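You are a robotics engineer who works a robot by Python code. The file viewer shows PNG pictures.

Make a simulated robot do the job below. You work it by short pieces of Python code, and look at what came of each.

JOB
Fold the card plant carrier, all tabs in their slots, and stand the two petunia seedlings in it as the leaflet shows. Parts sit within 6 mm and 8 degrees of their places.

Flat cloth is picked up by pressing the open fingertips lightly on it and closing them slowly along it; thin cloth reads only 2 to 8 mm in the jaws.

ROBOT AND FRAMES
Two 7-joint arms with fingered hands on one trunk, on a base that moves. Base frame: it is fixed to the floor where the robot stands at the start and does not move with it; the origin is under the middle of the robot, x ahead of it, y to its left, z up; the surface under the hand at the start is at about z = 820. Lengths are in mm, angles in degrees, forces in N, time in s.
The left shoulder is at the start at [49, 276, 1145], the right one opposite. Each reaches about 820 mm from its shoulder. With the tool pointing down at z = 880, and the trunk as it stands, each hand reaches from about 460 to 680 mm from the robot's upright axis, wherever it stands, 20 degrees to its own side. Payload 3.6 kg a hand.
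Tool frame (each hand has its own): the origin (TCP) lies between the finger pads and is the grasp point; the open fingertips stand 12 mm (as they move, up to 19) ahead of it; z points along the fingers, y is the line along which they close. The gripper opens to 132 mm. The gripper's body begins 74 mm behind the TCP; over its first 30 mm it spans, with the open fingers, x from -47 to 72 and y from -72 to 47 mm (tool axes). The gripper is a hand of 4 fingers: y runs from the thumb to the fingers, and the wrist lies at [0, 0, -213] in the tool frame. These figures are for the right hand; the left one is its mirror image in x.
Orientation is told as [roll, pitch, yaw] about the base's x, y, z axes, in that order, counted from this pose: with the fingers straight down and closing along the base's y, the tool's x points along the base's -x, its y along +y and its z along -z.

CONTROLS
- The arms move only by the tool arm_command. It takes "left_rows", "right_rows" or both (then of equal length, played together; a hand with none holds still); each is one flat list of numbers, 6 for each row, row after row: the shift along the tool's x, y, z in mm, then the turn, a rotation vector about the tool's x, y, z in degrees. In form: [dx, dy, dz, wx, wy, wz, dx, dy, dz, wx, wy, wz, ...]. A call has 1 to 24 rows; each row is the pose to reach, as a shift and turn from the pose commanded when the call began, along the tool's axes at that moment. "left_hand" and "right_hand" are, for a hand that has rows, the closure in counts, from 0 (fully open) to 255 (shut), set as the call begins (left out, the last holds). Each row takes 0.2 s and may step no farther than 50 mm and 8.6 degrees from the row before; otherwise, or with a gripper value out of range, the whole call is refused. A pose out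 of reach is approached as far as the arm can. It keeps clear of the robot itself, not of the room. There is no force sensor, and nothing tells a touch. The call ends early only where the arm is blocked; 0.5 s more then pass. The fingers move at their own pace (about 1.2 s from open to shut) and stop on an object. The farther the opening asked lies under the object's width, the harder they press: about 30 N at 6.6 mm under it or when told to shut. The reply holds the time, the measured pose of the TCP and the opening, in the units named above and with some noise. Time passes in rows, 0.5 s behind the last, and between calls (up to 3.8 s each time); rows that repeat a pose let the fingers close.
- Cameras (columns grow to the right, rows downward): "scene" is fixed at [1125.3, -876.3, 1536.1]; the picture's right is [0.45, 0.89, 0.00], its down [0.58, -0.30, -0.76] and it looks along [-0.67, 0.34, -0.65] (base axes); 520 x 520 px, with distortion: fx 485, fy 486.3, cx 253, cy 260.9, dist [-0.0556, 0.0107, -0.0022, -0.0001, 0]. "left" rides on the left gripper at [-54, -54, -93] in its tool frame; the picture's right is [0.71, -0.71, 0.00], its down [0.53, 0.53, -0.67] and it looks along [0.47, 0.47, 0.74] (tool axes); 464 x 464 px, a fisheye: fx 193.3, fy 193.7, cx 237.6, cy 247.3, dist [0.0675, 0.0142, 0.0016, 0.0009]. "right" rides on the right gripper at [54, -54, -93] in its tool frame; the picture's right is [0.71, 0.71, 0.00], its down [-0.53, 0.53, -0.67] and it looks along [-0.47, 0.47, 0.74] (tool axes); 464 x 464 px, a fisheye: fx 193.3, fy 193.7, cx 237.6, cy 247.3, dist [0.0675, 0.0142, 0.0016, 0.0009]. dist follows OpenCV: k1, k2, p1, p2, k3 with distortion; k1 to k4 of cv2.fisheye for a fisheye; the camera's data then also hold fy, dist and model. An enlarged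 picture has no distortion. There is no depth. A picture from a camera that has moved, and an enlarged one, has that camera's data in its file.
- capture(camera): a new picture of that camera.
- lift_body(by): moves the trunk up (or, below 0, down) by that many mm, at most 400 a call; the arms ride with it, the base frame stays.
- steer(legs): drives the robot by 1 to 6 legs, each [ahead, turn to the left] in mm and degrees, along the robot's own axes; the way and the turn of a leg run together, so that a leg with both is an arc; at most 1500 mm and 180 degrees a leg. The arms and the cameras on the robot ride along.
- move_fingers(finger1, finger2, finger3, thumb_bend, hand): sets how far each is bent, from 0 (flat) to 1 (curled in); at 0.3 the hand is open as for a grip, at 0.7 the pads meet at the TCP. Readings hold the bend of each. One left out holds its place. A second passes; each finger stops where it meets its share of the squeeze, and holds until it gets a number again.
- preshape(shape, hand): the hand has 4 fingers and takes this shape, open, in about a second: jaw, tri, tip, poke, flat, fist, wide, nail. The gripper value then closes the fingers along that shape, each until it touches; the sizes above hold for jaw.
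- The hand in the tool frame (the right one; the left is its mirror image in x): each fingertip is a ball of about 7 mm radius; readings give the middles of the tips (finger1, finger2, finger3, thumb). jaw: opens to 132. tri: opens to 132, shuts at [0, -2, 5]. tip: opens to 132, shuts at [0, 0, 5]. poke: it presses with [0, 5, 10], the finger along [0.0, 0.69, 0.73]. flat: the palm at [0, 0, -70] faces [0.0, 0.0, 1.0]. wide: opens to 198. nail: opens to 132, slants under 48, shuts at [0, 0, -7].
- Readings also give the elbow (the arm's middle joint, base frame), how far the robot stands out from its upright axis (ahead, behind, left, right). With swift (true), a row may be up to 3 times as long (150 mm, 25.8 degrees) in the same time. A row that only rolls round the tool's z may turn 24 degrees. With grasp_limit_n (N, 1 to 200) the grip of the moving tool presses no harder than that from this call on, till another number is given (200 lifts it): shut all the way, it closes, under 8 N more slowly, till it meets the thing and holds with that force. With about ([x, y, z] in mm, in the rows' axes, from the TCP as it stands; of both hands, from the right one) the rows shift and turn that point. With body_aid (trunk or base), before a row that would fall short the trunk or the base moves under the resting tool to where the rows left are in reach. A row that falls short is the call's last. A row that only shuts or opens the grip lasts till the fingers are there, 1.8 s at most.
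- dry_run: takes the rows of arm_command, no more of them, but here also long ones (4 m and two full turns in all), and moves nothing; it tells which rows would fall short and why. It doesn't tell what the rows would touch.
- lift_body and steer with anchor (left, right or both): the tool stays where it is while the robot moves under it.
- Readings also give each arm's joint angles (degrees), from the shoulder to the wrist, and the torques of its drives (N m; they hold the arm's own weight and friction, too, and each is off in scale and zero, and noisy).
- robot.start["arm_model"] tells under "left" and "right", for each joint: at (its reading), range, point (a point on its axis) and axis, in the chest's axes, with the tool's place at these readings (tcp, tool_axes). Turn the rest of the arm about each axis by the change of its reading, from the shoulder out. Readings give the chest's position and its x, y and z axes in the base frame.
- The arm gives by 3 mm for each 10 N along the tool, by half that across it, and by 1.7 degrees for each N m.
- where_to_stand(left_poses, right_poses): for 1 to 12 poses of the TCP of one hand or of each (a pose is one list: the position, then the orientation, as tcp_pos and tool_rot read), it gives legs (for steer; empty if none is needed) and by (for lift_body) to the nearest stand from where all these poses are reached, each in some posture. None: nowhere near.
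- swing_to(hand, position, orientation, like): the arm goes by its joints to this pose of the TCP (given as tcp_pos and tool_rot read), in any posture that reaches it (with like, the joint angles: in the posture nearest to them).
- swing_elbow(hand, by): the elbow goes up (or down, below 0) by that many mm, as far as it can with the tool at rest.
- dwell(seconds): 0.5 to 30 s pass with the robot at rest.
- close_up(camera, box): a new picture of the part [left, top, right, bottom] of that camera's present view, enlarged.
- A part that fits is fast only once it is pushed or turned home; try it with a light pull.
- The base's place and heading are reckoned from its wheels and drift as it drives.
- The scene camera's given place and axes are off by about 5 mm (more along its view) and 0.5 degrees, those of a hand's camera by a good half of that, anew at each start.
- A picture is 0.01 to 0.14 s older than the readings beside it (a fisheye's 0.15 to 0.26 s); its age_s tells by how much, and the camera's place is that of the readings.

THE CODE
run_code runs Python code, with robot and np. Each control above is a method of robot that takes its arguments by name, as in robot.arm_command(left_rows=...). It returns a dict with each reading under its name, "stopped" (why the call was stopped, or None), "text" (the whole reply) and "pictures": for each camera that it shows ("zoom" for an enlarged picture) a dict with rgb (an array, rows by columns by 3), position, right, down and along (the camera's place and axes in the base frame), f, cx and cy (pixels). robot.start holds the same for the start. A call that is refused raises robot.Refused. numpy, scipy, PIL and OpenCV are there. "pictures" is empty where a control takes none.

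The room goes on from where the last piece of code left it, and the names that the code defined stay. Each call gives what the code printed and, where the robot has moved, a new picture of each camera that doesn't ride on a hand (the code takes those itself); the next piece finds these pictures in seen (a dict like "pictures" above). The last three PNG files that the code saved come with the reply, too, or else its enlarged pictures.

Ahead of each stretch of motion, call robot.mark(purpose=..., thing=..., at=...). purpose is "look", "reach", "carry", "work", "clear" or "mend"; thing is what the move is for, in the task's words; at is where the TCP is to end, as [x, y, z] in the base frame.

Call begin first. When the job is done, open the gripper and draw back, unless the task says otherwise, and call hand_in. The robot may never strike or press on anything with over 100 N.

Request:
begin()

```text
The code runs in /workdir/runs/start0.
clock: 0.0
left_tcp_pos: [416.3, -45.8, 1021.1]
left_tool_rot: [0.0, 0.1, -0.1]
left_finger_gap: 132.1
left_shape: jaw
left_bend: [0.3, 0.3, 0.3, 0.3]
left_fingertips: [[-72.9, 0.4, 5.4], [0.1, 72.6, 4.6], [72.6, -0.1, 5.4], [0.3, -73.0, 4.9]]
left_joint angles: [98.2, 16.7, -62.8, 80.2, -86.1, 100.7, -6.0]
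left_joint torques: [11.78, 4.95, 6.59, -1.65, 0.09, 0.01, 0.02]
left_elbow: [357.8, 234.0, 1179.8]
right_tcp_pos: [328.6, -354.3, 1075.8]
right_tool_rot: [0.0, 0.0, 0.1]
right_finger_gap: 131.8
right_shape: jaw
right_bend: [0.3, 0.3, 0.3, 0.3]
right_fingertips: [[71.6, 0.1, 5.3], [0.2, 71.7, 4.6], [-71.7, -0.1, 5.1], [0.2, -73.5, 5.2]]
right_joint angles: [61.4, 88.1, -26.4, 124.7, 113.4, -109.3, -32.4]
right_joint torques: [6.62, 5.86, 4.45, -1.95, 0.07, -0.07, -0.01]
right_elbow: [161.9, -565.4, 1186.3]
trunk travel left (down, up): [-400.0, 276.0]
robot x, y, heading: [0.6, -1.7, 0.3]
stands out: [497.0, 250.0, 345.0, 634.0]
chest position: [8.8, -0.1, 1122.8]
chest axes: [[0.9992, 0.0, -0.0389], [0.0, 1.0, 0.0001], [0.0389, -0.0001, 0.9992]]
at 0 s; pictures: scene
```

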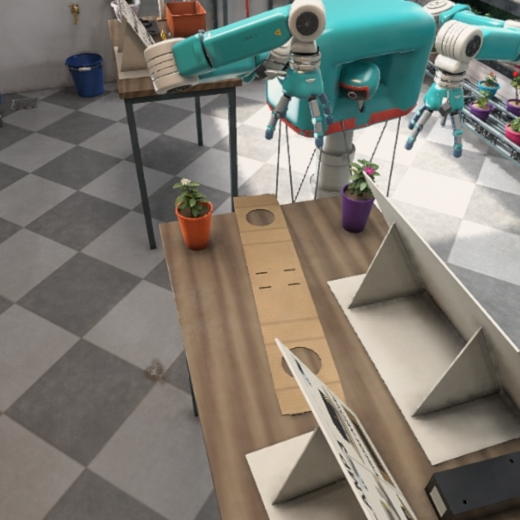

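```python
from PIL import Image
import cv2, json
def save(p,name,scale=1):
    im=Image.fromarray(np.asarray(p['rgb']).astype(np.uint8))
    if scale!=1: im=im.resize((int(im.width*scale),int(im.height*scale)),Image.LANCZOS)
    im.save(name)
print(robot.start.keys())
L=robot.capture(camera='left'); R=robot.capture(camera='right')
print(L['pictures'].keys(), {k:v for k,v in L['pictures']['left'].items() if k!='rgb'})
save(L['pictures']['left'],'l.png',2); save(R['pictures']['right'],'r.png',2)
z=robot.close_up(camera='scene',box=[160,150,420,420])
print({k:v for k,v in z['pictures']['zoom'].items() if k!='rgb'}, z['pictures']['zoom']['rgb'].shape)
save(z['pictures']['zoom'],'z.png')
print(robot.start['arm_model'])
```

```text
dict_keys(['stopped', 'text', 'clock', 'left_tcp_pos', 'left_tool_rot', 'left_finger_gap', 'left_shape', 'left_bend', 'left_fingertips', 'left_joint angles', 'left_joint torques', 'left_elbow', 'right_tcp_pos', 'right_tool_rot', 'right_finger_gap', 'right_shape', 'right_bend', 'right_fingertips', 'right_joint angles', 'right_joint torques', 'right_elbow', 'trunk travel left (down, up)', 'robot x, y, heading', 'stands out', 'chest position', 'chest axes', 'pictures', 'arm_model'])
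dict_keys(['left']) {'position': array([ 471.3, -100.7, 1113.5]), 'right': array([-0.7067, -0.7075, -0.001 ]), 'down': array([-0.5272,  0.5258,  0.6674]), 'along': array([-0.4717,  0.4722, -0.7447]), 'f': 193.3, 'cx': 237.6, 'cy': 247.3, 'fy': 193.7, 'dist': array([0.0675, 0.0142, 0.0016, 0.0009]), 'model': 'fisheye', 'age_s': 0.225}
{'position': array([1125.3, -876.3, 1536.1]), 'right': array([0.4532, 0.8914, 0.    ]), 'down': array([ 0.5829, -0.2963, -0.7566]), 'along': array([-0.6744,  0.3429, -0.6539]), 'f': 925.6, 'cx': 187.8, 'cy': 212.4, 'age_s': 0.022} (520, 520, 3)
{'left': {'at': [98.24, 16.7, -62.81, 80.21, -86.13, 100.65, -6.0], 'range': [[-66.0, 170.0], [-23.0, 147.0], [-147.0, 147.0], [2.0, 144.0], [-164.0, 164.0], [-115.0, 115.0], [-172.0, 172.0]], 'point': [[19.0, 214.6, 1.5], [38.9, 275.9, 23.4], [131.5, 271.2, 36.1], [345.5, 231.4, 70.5], [383.1, 144.8, 90.9], [402.0, -46.6, 127.9], [404.1, -46.6, 72.9]], 'axis': [[0.0002, -0.9554, -0.2955], [-0.1441, -0.2924, 0.9454], [-0.9895, 0.0505, -0.1351], [0.1244, -0.1763, -0.9765], [-0.0961, 0.9773, -0.1887], [0.9937, 0.1052, 0.0385], [-0.0387, 0.0, 0.9993]], 'slides': [False, False, False, False, False, False, False], 'tcp': [410.2, -46.6, -84.8], 'tool_axes': [[-0.9993, -0.0006, -0.0387], [-0.0006, 1.0, 0.0], [0.0387, 0.0, -0.9993]]}, 'right': {'at': [61.41, 88.14, -26.41, 124.7, 113.39, -109.33, -32.39], 'range': [[-66.0, 170.0], [-23.0, 147.0], [-147.0, 147.0], [2.0, 144.0], [-164.0, 164.0], [-115.0, 115.0], [-172.0, 172.0]], 'point': [[19.0, -214.5, 1.5], [36.6, -279.4, 11.5], [63.5, -368.3, 23.7], [149.3, -566.5, 67.3], [214.8, -510.7, 111.3], [311.2, -354.6, 180.0], [313.3, -354.6, 125.0]], 'axis': [[-0.0003, -0.9553, 0.2956], [-0.4778, -0.2595, -0.8393], [0.2865, -0.9492, 0.1304], [-0.5313, -0.0441, 0.846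], [0.4923, 0.7966, 0.3507], [0.8437, -0.5358, 0.0326], [0.0389, 0.0004, -0.9992]], 'slides': [False, False, False, False, False, False, False], 'tcp': [319.5, -354.6, -32.7], 'tool_axes': [[-0.9992, 0.0, -0.0389], [0.0, 1.0, 0.0004], [0.0389, 0.0004, -0.9992]]}}
at 0 s; pictures: l.png, r.png, z.png
```

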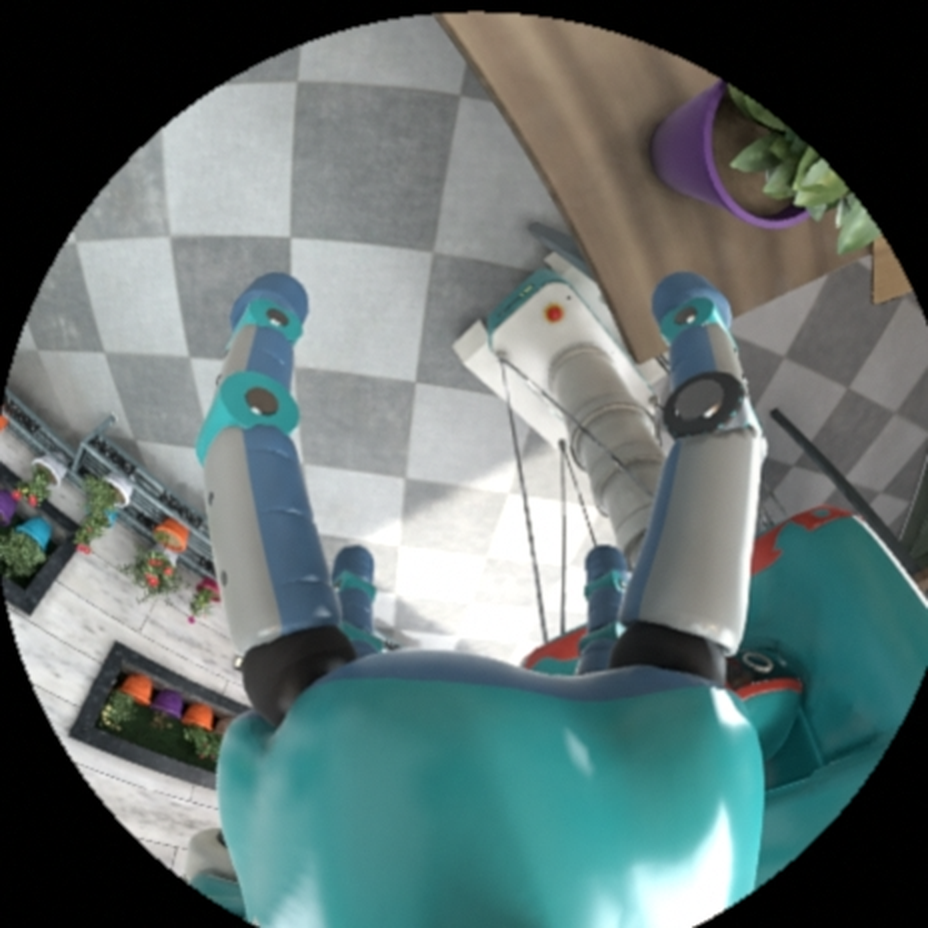

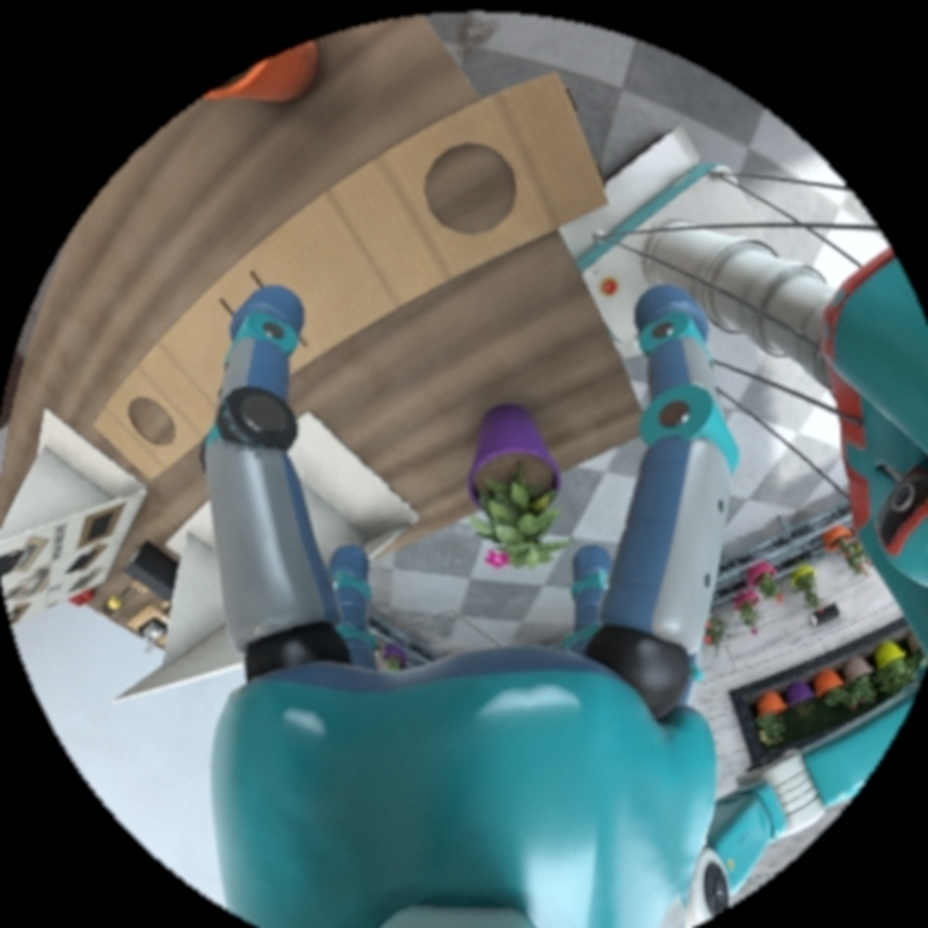

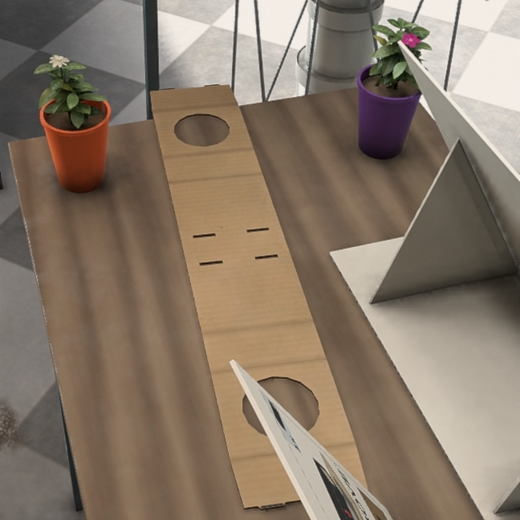

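```python
def zoom(cam,box,name,scale=1):
    z=robot.close_up(camera=cam,box=box)['pictures']['zoom']
    save(z,name,scale); return z
z1=zoom('scene',[260,330,450,520],'z1.png',2)
z2=zoom('scene',[215,180,305,270],'z2.png',2)
z3=zoom('right',[0,190,110,350],'z3.png',2)
```

```text
at 0 s; pictures: z1.png, z2.png, z3.png
```

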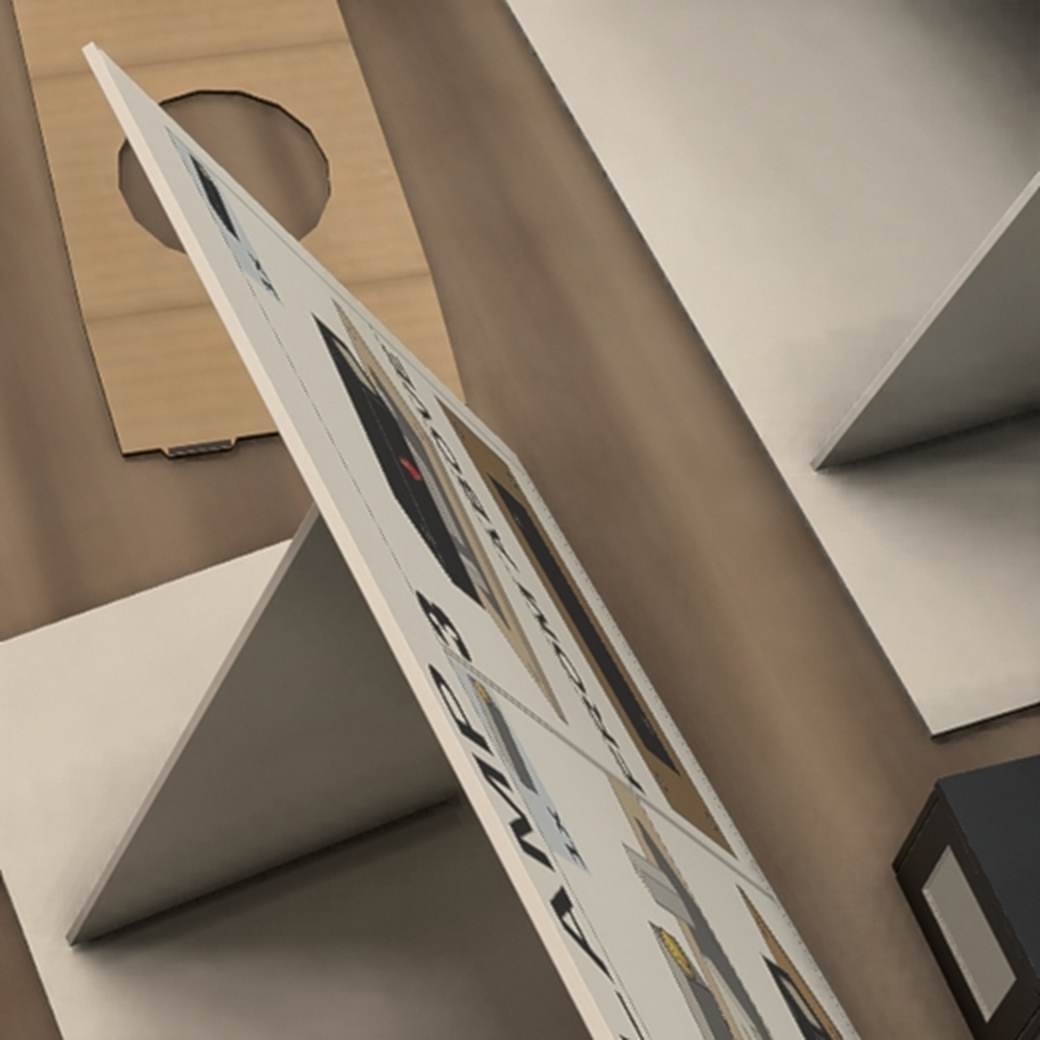

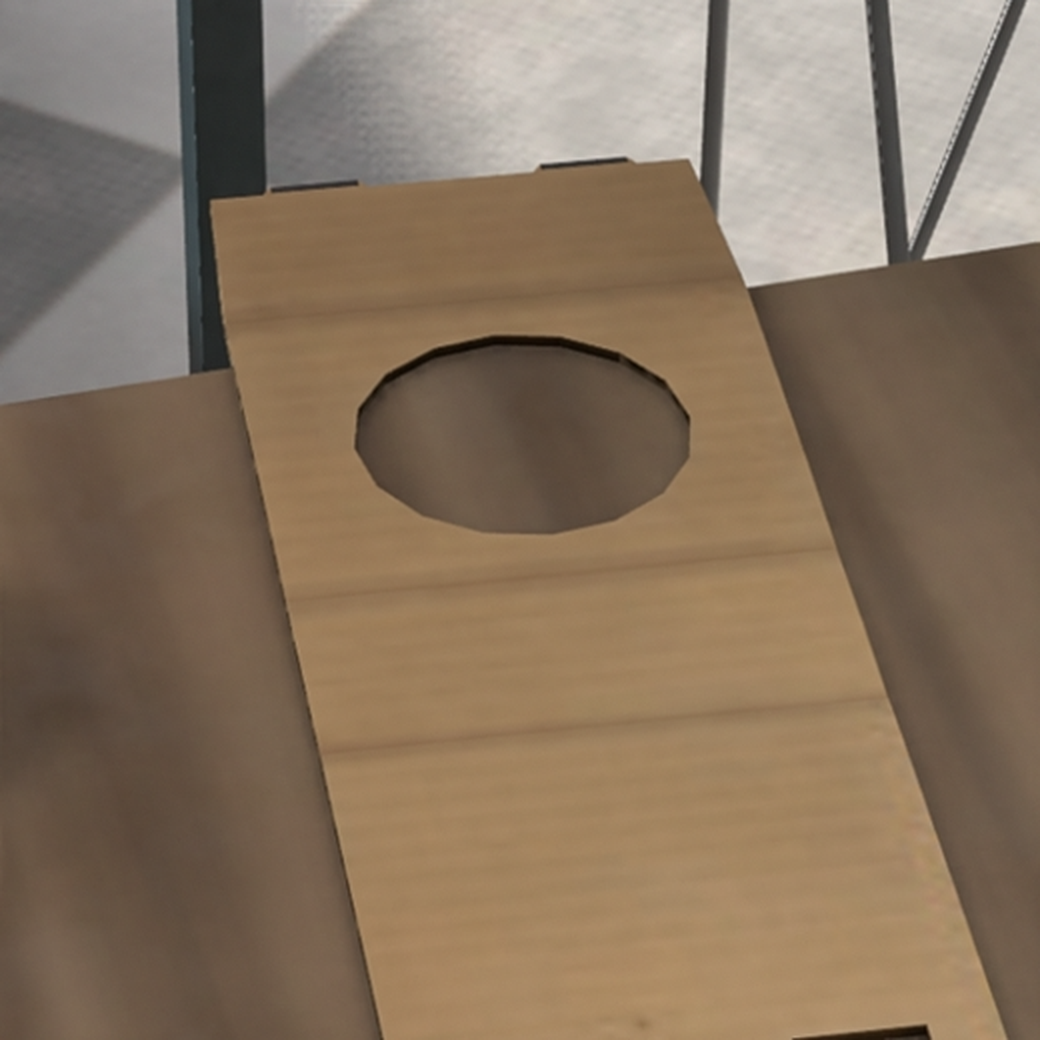

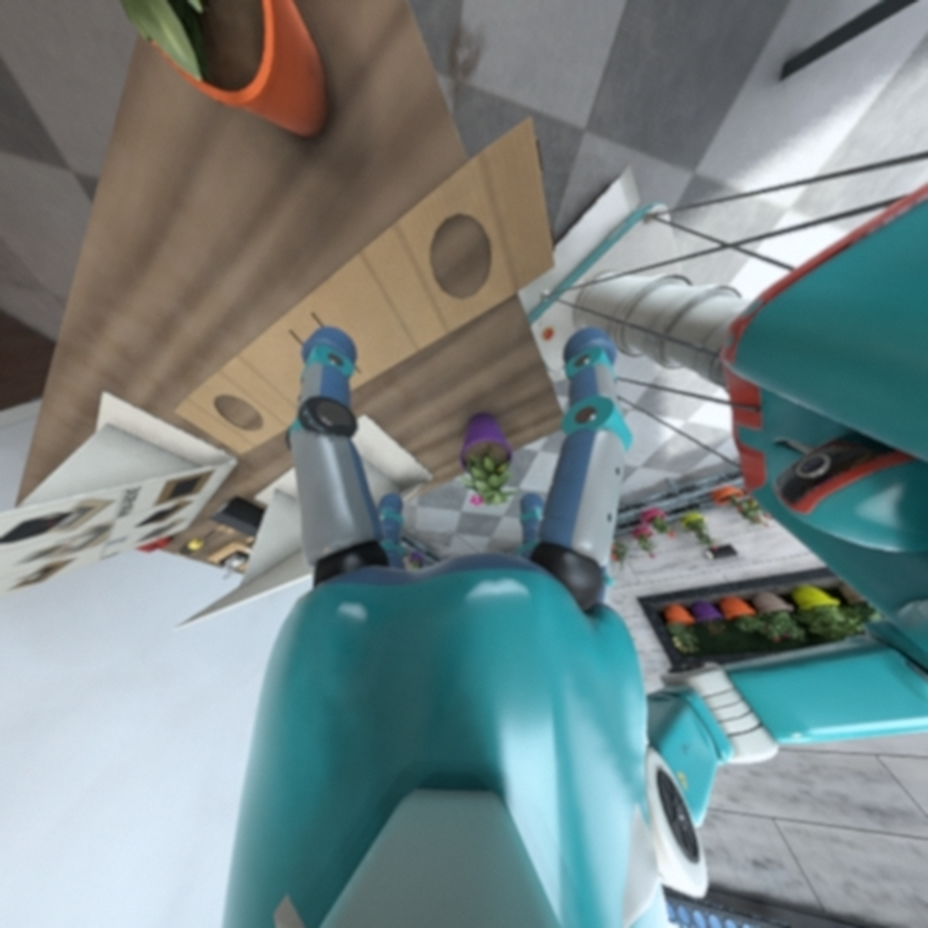

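```python
S=robot.capture(camera='scene')['pictures']['scene']
print({k:v for k,v in S.items() if k!='rgb'})
print({k:v for k,v in z3.items() if k!='rgb'})
def ray(p,u,v):
    f=p['f']; fy=p.get('fy',f)
    K=np.array([[f,0,p['cx']],[0,fy,p['cy']],[0,0,1.]])
    if p.get('model')=='fisheye':
        x=(u-p['cx'])/f; y=(v-p['cy'])/fy; rd=np.hypot(x,y); k=p['dist']; th=rd
        for _ in range(30):
            g=th*(1+k[0]*th**2+k[1]*th**4+k[2]*th**6+k[3]*th**8)-rd
            dg=1+3*k[0]*th**2+5*k[1]*th**4+7*k[2]*th**6+9*k[3]*th**8
            th-=g/dg
        d=np.array([np.sin(th)*x/max(rd,1e-9),np.sin(th)*y/max(rd,1e-9),np.cos(th)])
    elif p.get('dist') is not None:
        q=cv2.undistortPoints(np.array([[[u,v]]],float),K,np.array(p['dist'],float))[0,0]; d=np.array([q[0],q[1],1])
    else: d=np.array([(u-p['cx'])/f,(v-p['cy'])/fy,1])
    w=d[0]*np.array(p['right'])+d[1]*np.array(p['down'])+d[2]*np.array(p['along'])
    return np.array(p['position'],float),w/np.linalg.norm(w)
def onz(p,u,v,z):
    o,d=ray(p,u,v); return o+d*(z-o[2])/d[2]
def proj(p,P):
    P=np.atleast_2d(np.array(P,float))-np.array(p['position'])
    c=np.stack([P@np.array(p['right']),P@np.array(p['down']),P@np.array(p['along'])],1)
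    f=p['f']; fy=p.get('fy',f)
    if p.get('model')=='fisheye':
        r=np.hypot(c[:,0],c[:,1]); th=np.arctan2(r,c[:,2]); k=p['dist']
        td=th*(1+k[0]*th**2+k[1]*th**4+k[2]*th**6+k[3]*th**8)
        x=c[:,0]/np.maximum(r,1e-9)*td; y=c[:,1]/np.maximum(r,1e-9)*td
    else:
        x=c[:,0]/c[:,2]; y=c[:,1]/c[:,2]
        if p.get('dist') is not None:
            k1,k2,p1,p2,k3=p['dist']; r2=x*x+y*y; rad=1+k1*r2+k2*r2*r2+k3*r2**3
            x,y=x*rad+2*p1*x*y+p2*(r2+2*x*x), y*rad+p1*(r2+2*y*y)+2*p2*x*y
    return np.stack([f*x+p['cx'],fy*y+p['cy']],1)
def tri(*obs):
    A=np.zeros((3,3)); b=np.zeros(3); rs=[]
    for p,u,v in obs:
        o,d=ray(p,u,v); M=np.eye(3)-np.outer(d,d); A+=M; b+=M@o; rs.append((o,M))
    X=np.linalg.solve(A,b)
    return X,[round(float(np.linalg.norm(M@(X-o))),1) for o,M in rs]
np.set_printoptions(precision=1,suppress=True,linewidth=160)
for n,(u,v) in dict(tabcorner=(160,223),tabedge_r=(340,196),tab_side=(222,519),blankNL=(234,197),blankNR=(276,195),blankFL=(282,415),bigbase1=(328,281),bigbase2=(432,465),small1=(246,455),orange=(198,243),purple=(354,226)).items():
    print(n,onz(S,u,v,820))
Rp=R['pictures']['right']; Lp=L['pictures']['left']
print('blank near corner',tri((z2,213/2,200/2),(Rp,557/2,73/2)))
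print('blank near corner',tri((z2,689/2,160/2),(Rp,606/2,203/2)))
print('big base corner',tri((S,328,281),(Rp,307/2,412/2)))
print('big top corner',tri((S,364,175),(Rp,115/2,700/2)))
print('small top corner',tri((z1,88/2,47/2),))
zz=zoom('scene',[80,0,240,160],'z1.png',2)
zz=zoom('scene',[300,140,520,500],'z2.png',2)
save(S,'s.png',2)
```

```text
{'position': array([1125.3, -876.3, 1536.1]), 'right': array([0.4532, 0.8914, 0.    ]), 'down': array([ 0.5829, -0.2963, -0.7566]), 'along': array([-0.6744,  0.3429, -0.6539]), 'f': 485.0, 'cx': 253.0, 'cy': 260.9, 'fy': 486.3, 'dist': array([-0.0556,  0.0107, -0.0022, -0.0001,  0.    ]), 'model': 'radial', 'age_s': 0.022}
{'position': array([ 275.3, -409.8, 1168.4]), 'right': array([-0.7069,  0.7073,  0.0009]), 'down': array([0.5266, 0.5255, 0.6682]), 'along': array([ 0.4722,  0.4727, -0.7439]), 'f': 108.2, 'cx': 231.8, 'cy': 231.8, 'age_s': 0.256}
tabcorner [ 153.9 -641.9  820. ]
tabedge_r [ 256.3 -173.2  820. ]
tab_side [ 863.7 -792.4  820. ]
blankNL [ 132.4 -428.3  820. ]
blankNR [ 174.7 -323.8  820. ]
blankFL [ 756.7 -634.9  820. ]
bigbase1 [ 519.2 -386.5  820. ]
bigbase2 [ 939.3 -472.7  820. ]
small1 [ 792.7 -719.3  820. ]
orange [ 270.5 -587.3  820. ]
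purple [ 382.8 -219.1  820. ]
blank near corner (array([ 166.3, -440.1,  841.2]), [4.8, 4.8])
blank near corner (array([ 203.3, -343.5,  846.3]), [1.0, 1.0])
big base corner (array([ 530.6, -398.4,  833.8]), [2.2, 2.2])
big top corner (array([ 603.7, -417.2, 1129.4]), [6.9, 6.9])
small top corner (array([  -2.4, -196. ,  -27.7]), [0.0])
at 0 s; pictures: z1.png, z2.png, s.png
```

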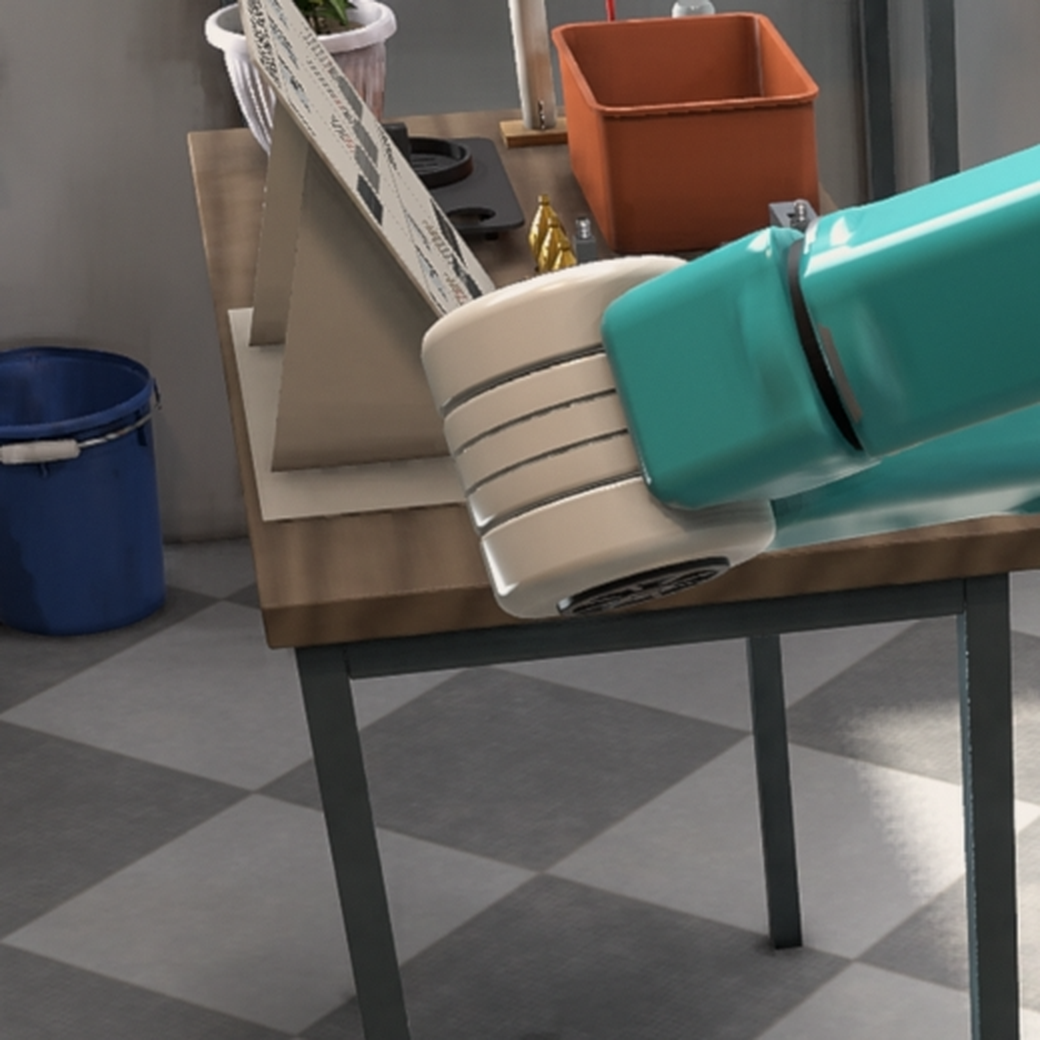

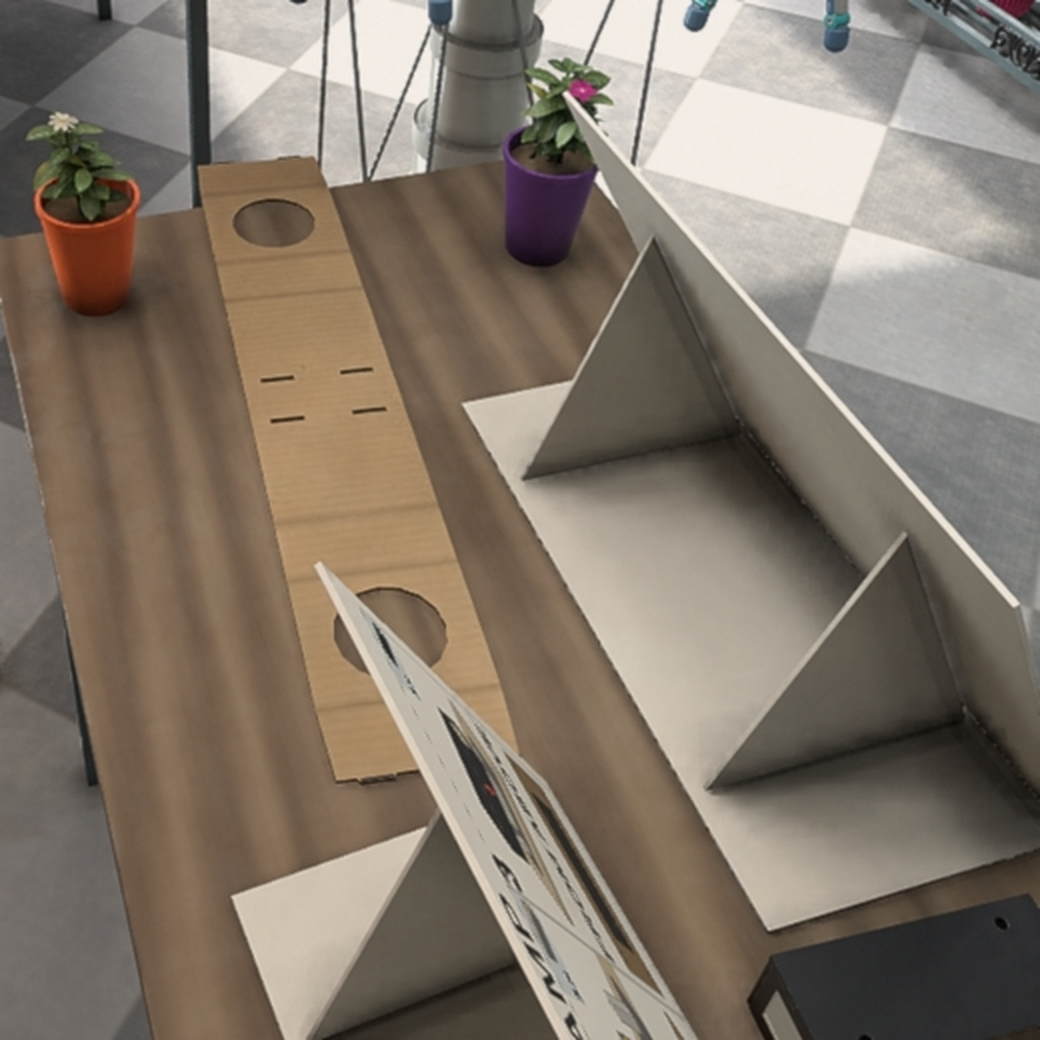

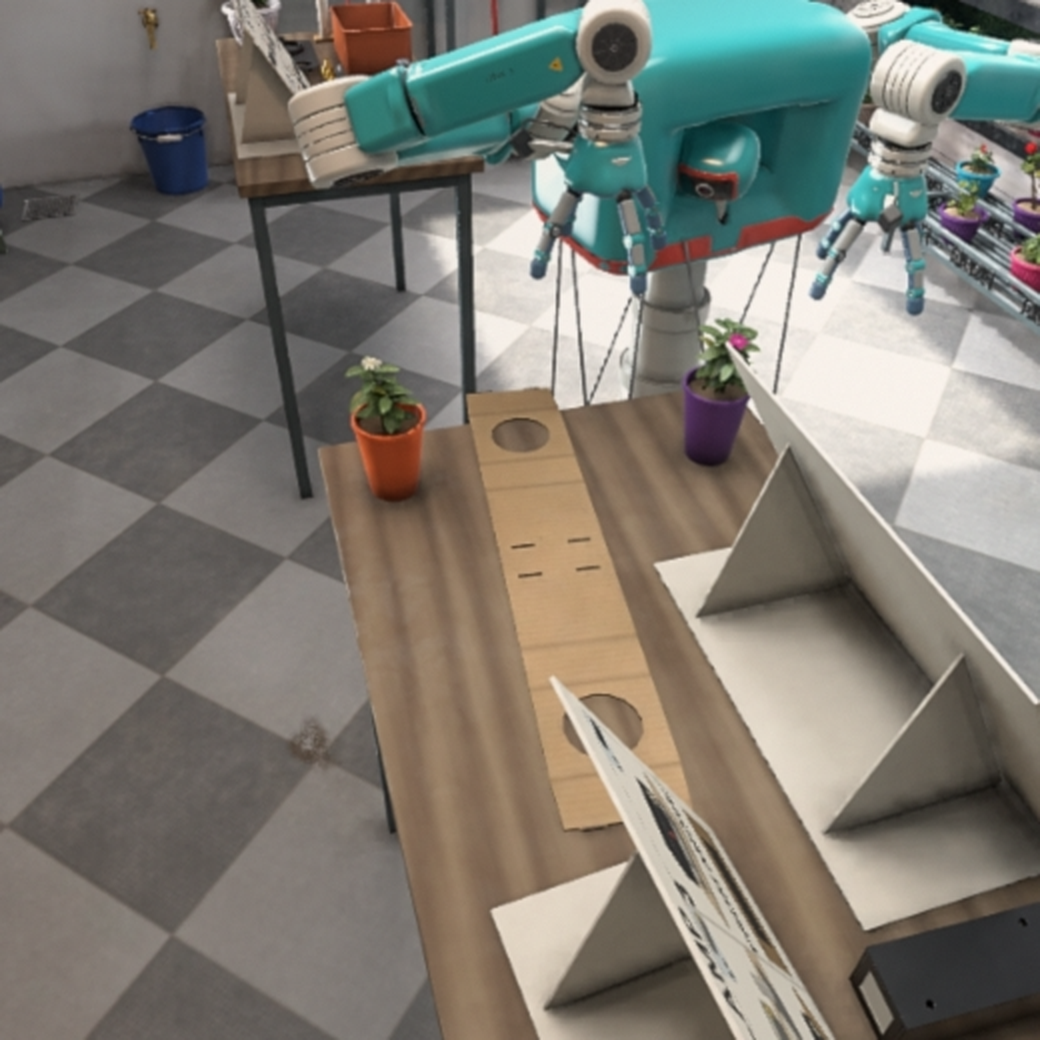

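```python
def ortho(p,x0,x1,y0,y1,z,res=1.0,grid=50):
    xs=np.arange(x1,x0,-res); ys=np.arange(y1,y0,-res)
    X,Y=np.meshgrid(xs,ys,indexing='ij')
    P=np.stack([X.ravel(),Y.ravel(),np.full(X.size,z)],1)
    uv=proj(p,P).reshape(X.shape+(2,)).astype(np.float32)
    im=cv2.remap(np.asarray(p['rgb']).astype(np.uint8),uv[...,0],uv[...,1],cv2.INTER_CUBIC)
    im=np.ascontiguousarray(im)
    if grid:
        for x in np.arange(np.ceil(x0/grid)*grid,x1,grid):
            r=int((x1-x)/res); cv2.line(im,(0,r),(8,r),(255,255,0),1); cv2.putText(im,str(int(x)),(10,r+4),0,0.35,(255,255,0),1)
            for y in np.arange(np.ceil(y0/grid)*grid,y1,grid):
                c=int((y1-y)/res); cv2.circle(im,(c,r),1,(0,255,255),-1)
        for y in np.arange(np.ceil(y0/grid)*grid,y1,grid):
            c=int((y1-y)/res); cv2.putText(im,str(int(y)),(c-14,12),0,0.35,(255,255,0),1)
    return im
a=ortho(S,50,1150,-900,-50,828); b=ortho(Rp,50,1150,-900,-50,828)
Image.fromarray(a).save('a.png'); Image.fromarray(b).save('b.png')
print('slotA',tri((S,256,273.3),(Rp,252/2,272/2)))
print('slotB',tri((S,259.5,288),(Rp,221/2,299/2)))
print('hole',tri((S,260,217),(Rp,470/2,188/2)))
print('far corner',tri((S,282,414.5),(Rp,94/2,428/2)))
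z=zoom('right',[90,60,310,280],'z.png',2); print({k:v for k,v in z.items() if k!='rgb'})
```

```text
slotA (array([ 440.7, -518.8,  833.3]), [1.9, 1.9])
slotB (array([ 482.7, -532.7,  831.8]), [1.4, 1.4])
hole (array([ 270.7, -420.2,  840.6]), [2.1, 2.1])
far corner (array([ 761.4, -635.2,  828.7]), [2.4, 2.4])
{'position': array([ 275.3, -409.8, 1168.4]), 'right': array([-0.7,  0.7,  0. ]), 'down': array([0.5, 0.5, 0.7]), 'along': array([ 0.5,  0.5, -0.7]), 'f': 260.4, 'cx': 326.7, 'cy': 411.5, 'age_s': 0.256}
at 0 s; pictures: a.png, b.png, z.png
```

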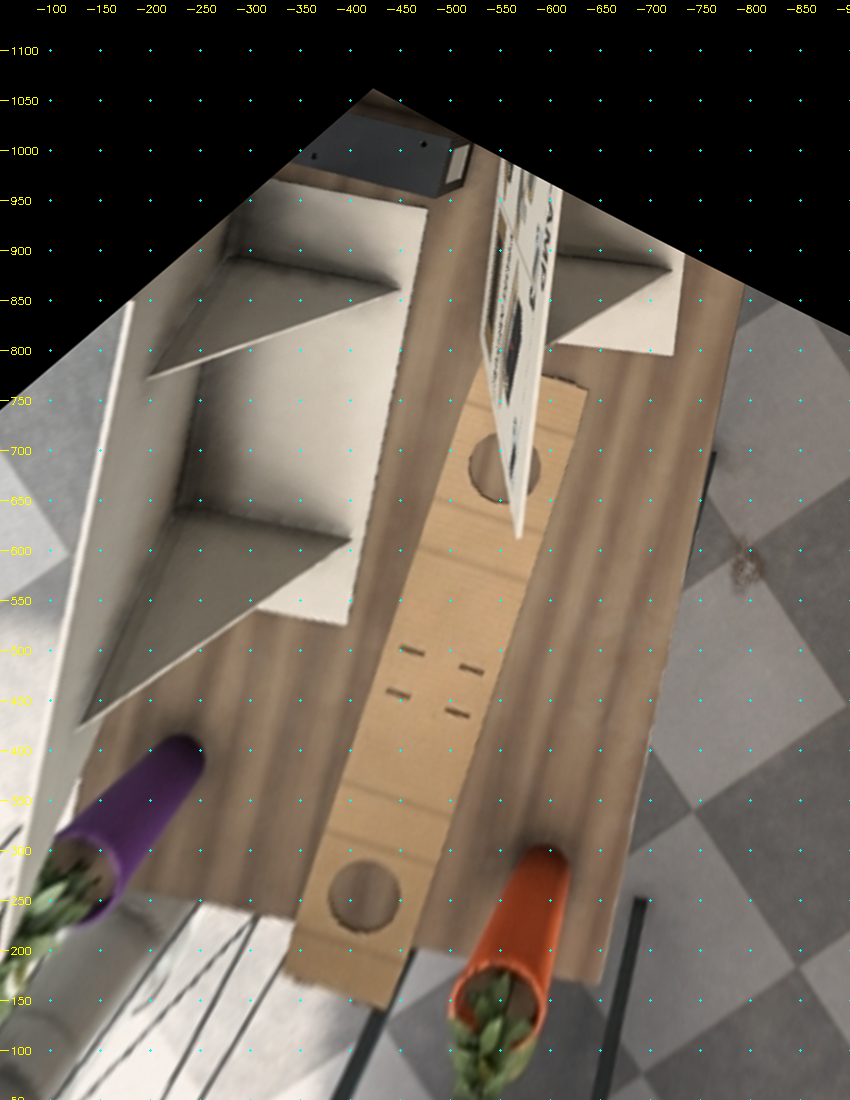

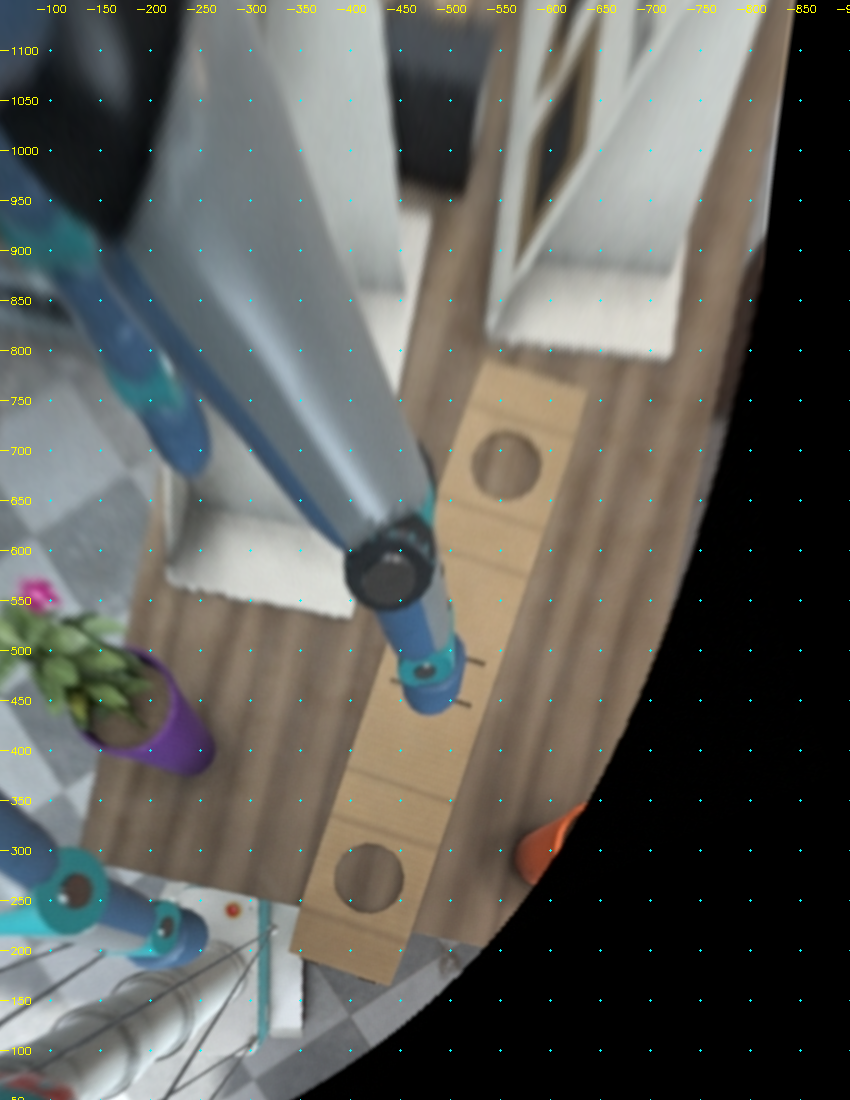

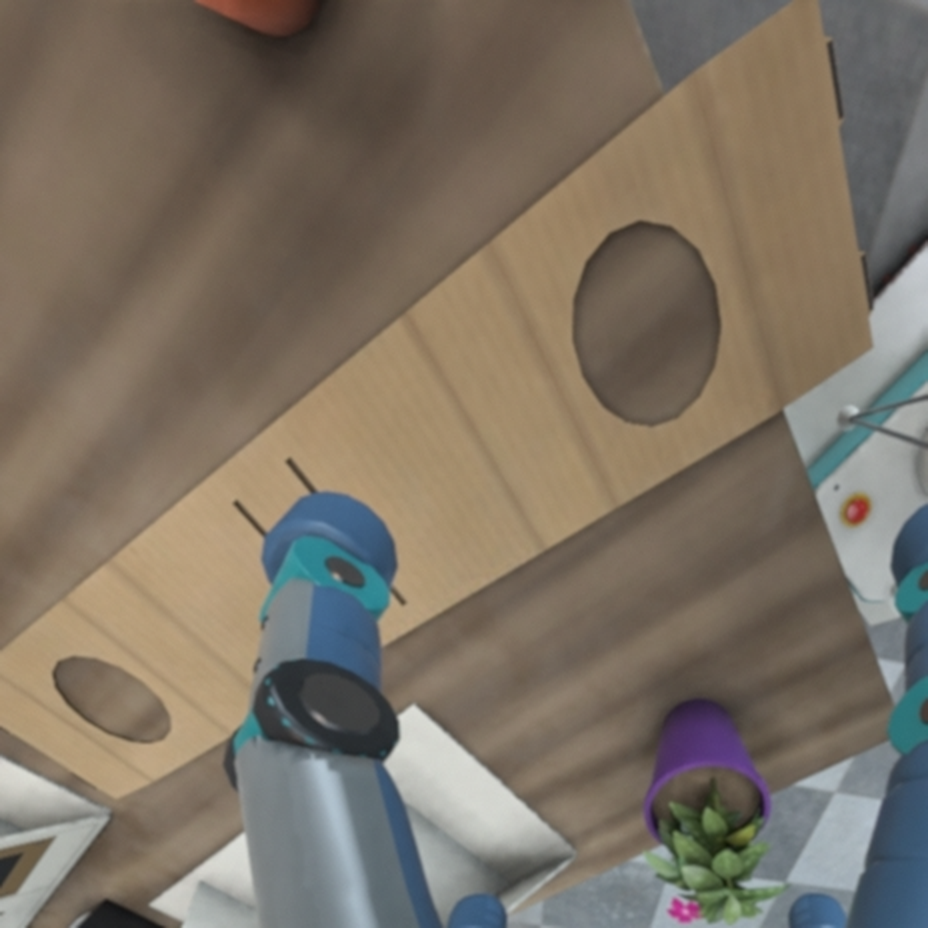

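```python
from scipy.spatial.transform import Rotation as Rot, Slerp
R0=np.diag([-1.,1,-1])
def rpy2R(r): return Rot.from_euler('xyz',r,degrees=True).as_matrix()@R0
def R2rpy(Rm): return Rot.from_matrix(Rm@R0).as_euler('xyz',degrees=True)
def unit(v): v=np.array(v,float); return v/np.linalg.norm(v)
def rotv(axis,deg): return Rot.from_rotvec(unit(axis)*np.radians(deg)).as_matrix()
last=robot.start
def meas(h,r=None):
    r=r or last
    return np.array(r[h+'_tcp_pos'],float),rpy2R(r[h+'_tool_rot'])
cmd={h:meas(h) for h in ('left','right')}
def ang(A,B): return np.degrees(np.linalg.norm(Rot.from_matrix(A.T@B).as_rotvec()))
def lerp(a,b,t):
    rv=Rot.from_matrix(a[1].T@b[1]).as_rotvec()
    return a[0]+(b[0]-a[0])*t, a[1]@Rot.from_rotvec(rv*t).as_matrix()
def seg(a,b,step=40,astep=7.5,n=None):
    n=n or max(1,int(np.ceil(max(np.linalg.norm(b[0]-a[0])/step,ang(a[1],b[1])/astep))))
    return [lerp(a,b,(i+1)/n) for i in range(n)]
def torows(h,poses,start=None):
    p0,Rs=start or cmd[h]; out=[]
    for p,Rm in poses:
        out+=list(Rs.T@(np.array(p)-p0))+list(np.degrees(Rot.from_matrix(Rs.T@Rm).as_rotvec()))
    return [round(float(x),3) for x in out]
def show(r,hs=('left','right')):
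    print('t',r.get('clock'),'stopped',r.get('stopped'))
    for h in hs:
        p,Rm=meas(h,r)
        print(h,p,np.array(r[h+'_tool_rot']),'err',p-cmd[h][0],round(ang(Rm,cmd[h][1]),1),'gap',r[h+'_finger_gap'],'q',np.array(r[h+'_joint angles']))
def play(left=None,right=None,**kw):
    global last
    n=max(len(left or []),len(right or []))
    P={}
    for h,ps in (('left',left),('right',right)):
        if ps: P[h]=list(ps)+[ps[-1]]*(n-len(ps))
    for i in range(0,n,24):
        a={h+'_rows':torows(h,ps[i:i+24]) for h,ps in P.items()}
        r=robot.arm_command(**a,**kw); last=r
        for h,ps in P.items(): cmd[h]=(np.array(ps[i:i+24][-1][0],float),ps[i:i+24][-1][1])
        if r['stopped']:
            print('STOPPED',r['text'][:600]); show(r)
            for h in P: cmd[h]=meas(h,r)
            return r
    show(r,list(P)); return r
def dry(left=None,right=None):
    a={h+'_rows':torows(h,ps) for h,ps in (('left',left),('right',right)) if ps}
    r=robot.dry_run(**a); print(r['text']); return r
CAM={'left':dict(p=np.array([-54,-54,-93.]),down=unit([0.53,0.53,-0.67]),along=unit([0.47,0.47,0.74])),
     'right':dict(p=np.array([54,-54,-93.]),down=unit([-0.53,0.53,-0.67]),along=unit([-0.47,0.47,0.74]))}
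bc=np.array([759,-326,945.]); cpos=np.array([600,30,1190.])
vt=np.cos(np.radians(28))*CAM['left']['along']-np.sin(np.radians(28))*CAM['left']['down']
Rc=cmd['left'][1]; a=Rc@vt; b=unit(bc-cpos)
Rl=rotv(np.cross(a,b),np.degrees(np.arccos(a@b)))@Rc
pl=cpos-Rl@CAM['left']['p']
print(pl,R2rpy(Rl),ang(Rc,Rl),'wrist',pl-213*Rl[:,2])
path=seg(cmd['left'],(pl,Rl)); dry(left=path)
for n,(u,v) in dict(leg1=(152,248),leg2=(200,145),leg3=(236,215),tleg=(196,415),bucket=(90,96)).items(): print(n,onz(S,u,v,0))
for n,(u,v) in dict(c1=(119,92),c2=(240,80)).items(): print(n,onz(S,u,v,820))
for uv in [(0,519),(0,260),(0,100),(200,519)]: print(uv,onz(S,*uv,0))
```

```text
[ 608.2  -39.5 1092.1] [-69.1 -22.4  21.7] 71.01680165432002 wrist [ 507.7  134.7 1162.4]
every row is in reach
left fingertips at the last pose, as now bent (base frame): [[672.0, -19.0, 1119.0], [624.0, -10.0, 1028.0], [547.0, -69.0, 1063.0], [595.0, -78.0, 1154.0]]
leg1 [-775.7 -477.2    0. ]
leg2 [-1677.    149.5     0. ]
leg3 [-840.1   19.3    0. ]
tleg [ 196.2 -631.7    0. ]
bucket [-2872.6  -326.      0. ]
c1 [-724.2 -511.7  820. ]
c2 [-620.7  -47.   820. ]
(0, 519) [  266.  -1307.1    -0. ]
(0, 260) [-1027.4 -1178.9     0. ]
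(0, 100) [-3148.3  -996.7     0. ]
(200, 519) [ 534.1 -756.     0. ]
at 0 s; pictures: scene
```

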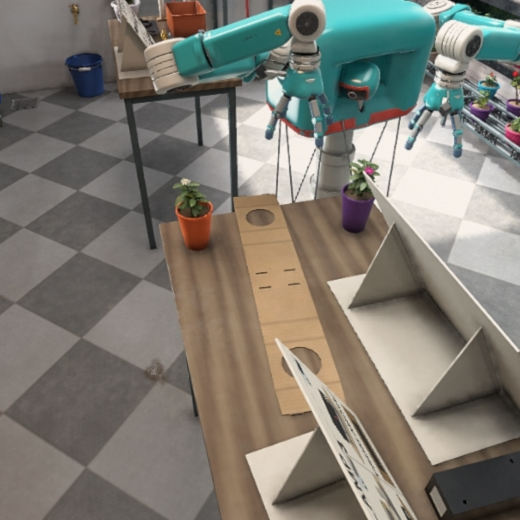

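```python
robot.mark(purpose='look',thing='leaflet',at=[float(x) for x in pl])
r=play(left=path)
Lp2=robot.capture(camera='left')['pictures']['left']; save(Lp2,'l.png',2)
z=zoom('left',[140,60,340,260],'z.png',2)
```

```text
t 3.2 stopped None
left [ 606.5  -41.3 1092.4] [-69.  -22.4  21.5] err [-1.7 -1.8  0.3] 0.2 gap 132.1 q [  71.9   31.2  -44.3   85.5 -107.    40.7  -24.4]
at 3 s; pictures: scene, l.png, z.png
```

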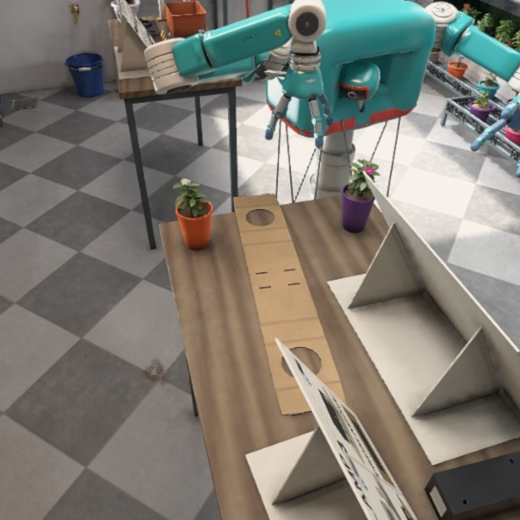

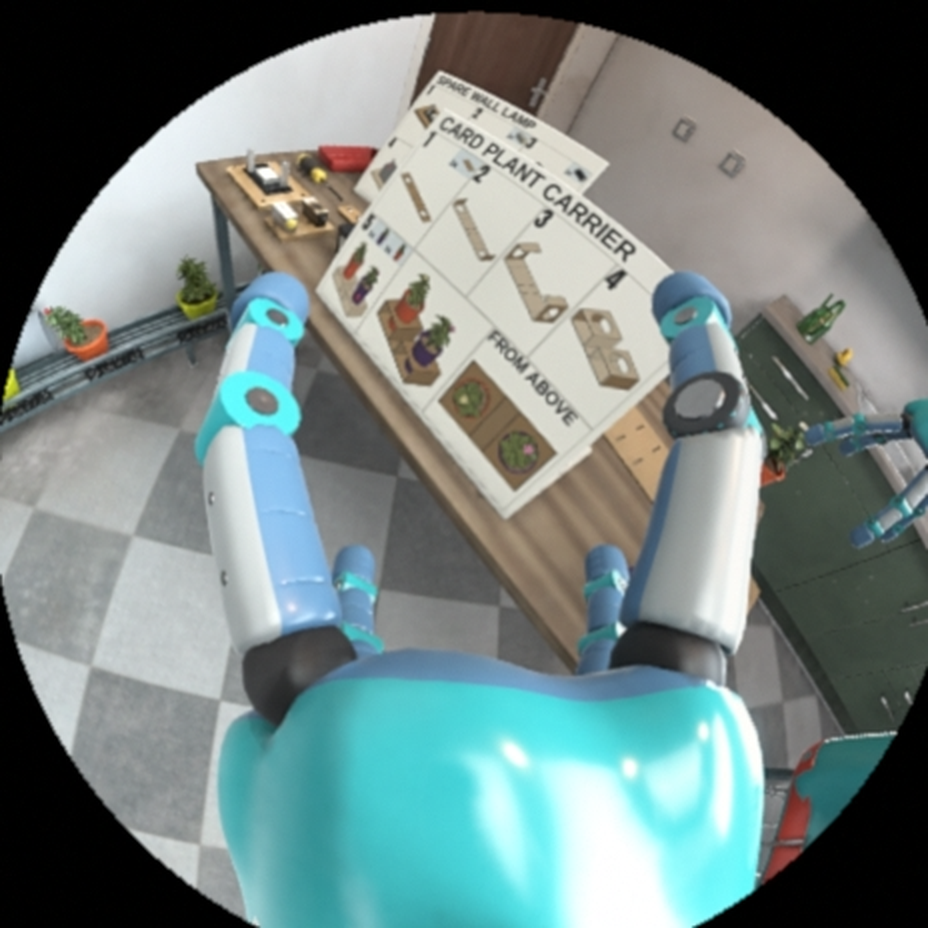

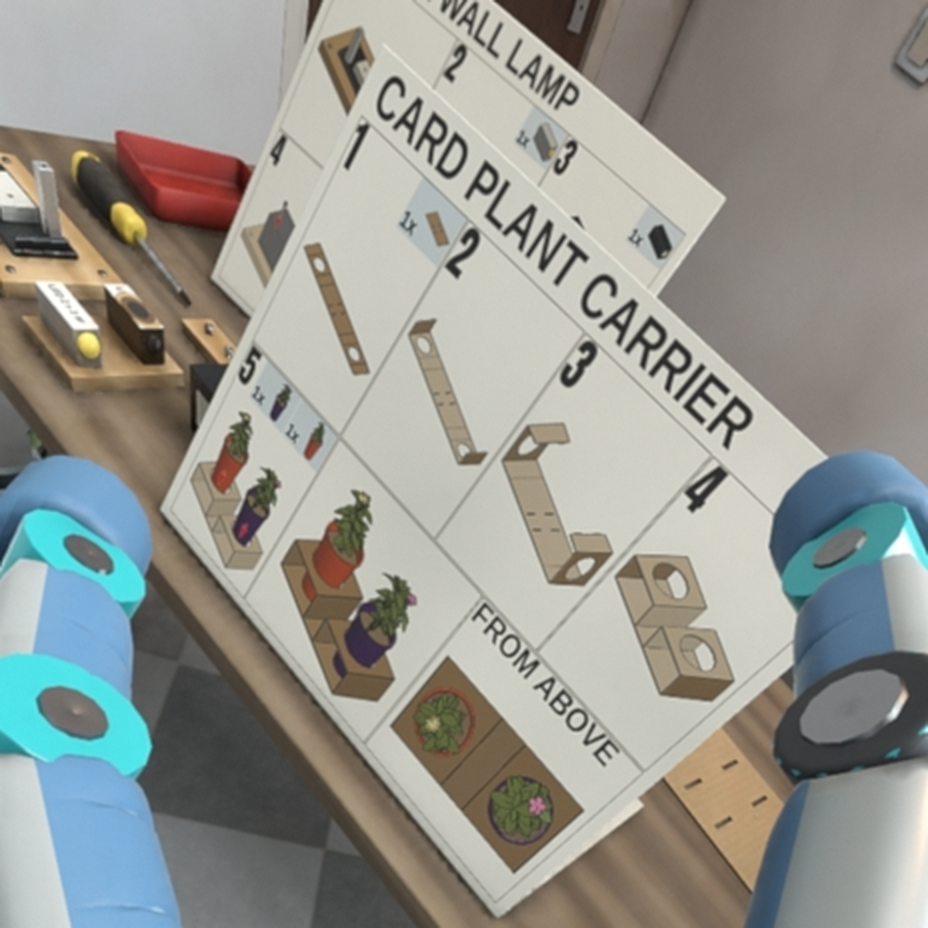

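```python
zl=z
c_bl=onz(zl,162/2,512/2,826); c_br=onz(zl,498/2,915/2,826)
print(c_bl,c_br,np.linalg.norm(c_bl-c_br))
ex=unit(c_br-c_bl)
o,d=ray(zl,385/2,45/2); t=((c_bl-o)@ex)/(d@ex); c_tl=o+d*t; print(c_tl,np.linalg.norm(c_tl-c_bl))
ey=unit(c_tl-c_bl); Wd=np.linalg.norm(c_bl-c_br); Ht=np.linalg.norm(c_tl-c_bl)
print('top right',c_br+ey*Ht)
def panel(u0,u1,v0,v1,res=0.15):
    cs=np.array([c_bl+ex*u+ey*v for u in (u0,u1) for v in (v0,v1)]); uv=proj(Lp2,cs)
    lo=uv.min(0)-2; hi=uv.max(0)+2
    zz=robot.close_up(camera='left',box=[int(lo[0]),int(lo[1]),int(hi[0])+1,int(hi[1])+1])['pictures']['zoom']
    U,V=np.meshgrid(np.arange(u0,u1,res),np.arange(v1,v0,-res))
    P=c_bl+U.reshape(-1,1)*ex+V.reshape(-1,1)*ey
    m=proj(zz,P).reshape(U.shape+(2,)).astype(np.float32)
    return cv2.remap(np.asarray(zz['rgb']).astype(np.uint8),m[...,0],m[...,1],cv2.INTER_CUBIC)
w=Wd/4
Image.fromarray(np.hstack([panel(i*w,(i+1)*w,Ht*0.44,Ht*0.9) for i in (0,1)])).save('a.png')
Image.fromarray(np.hstack([panel(i*w,(i+1)*w,Ht*0.44,Ht*0.9) for i in (2,3)])).save('b.png')
Image.fromarray(np.hstack([panel(i*w,(i+1)*w,0,Ht*0.46,0.22) for i in (0,1,2,3)])).save('c.png')
```

```text
[ 984.2 -290.   826. ] [ 572.9 -213.   826. ] 418.4955868790243
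[ 956.7 -437.1 1088.6] 302.24885543424006
top right [ 545.3 -360.1 1088.6]
at 3 s; pictures: a.png, b.png, c.png
```

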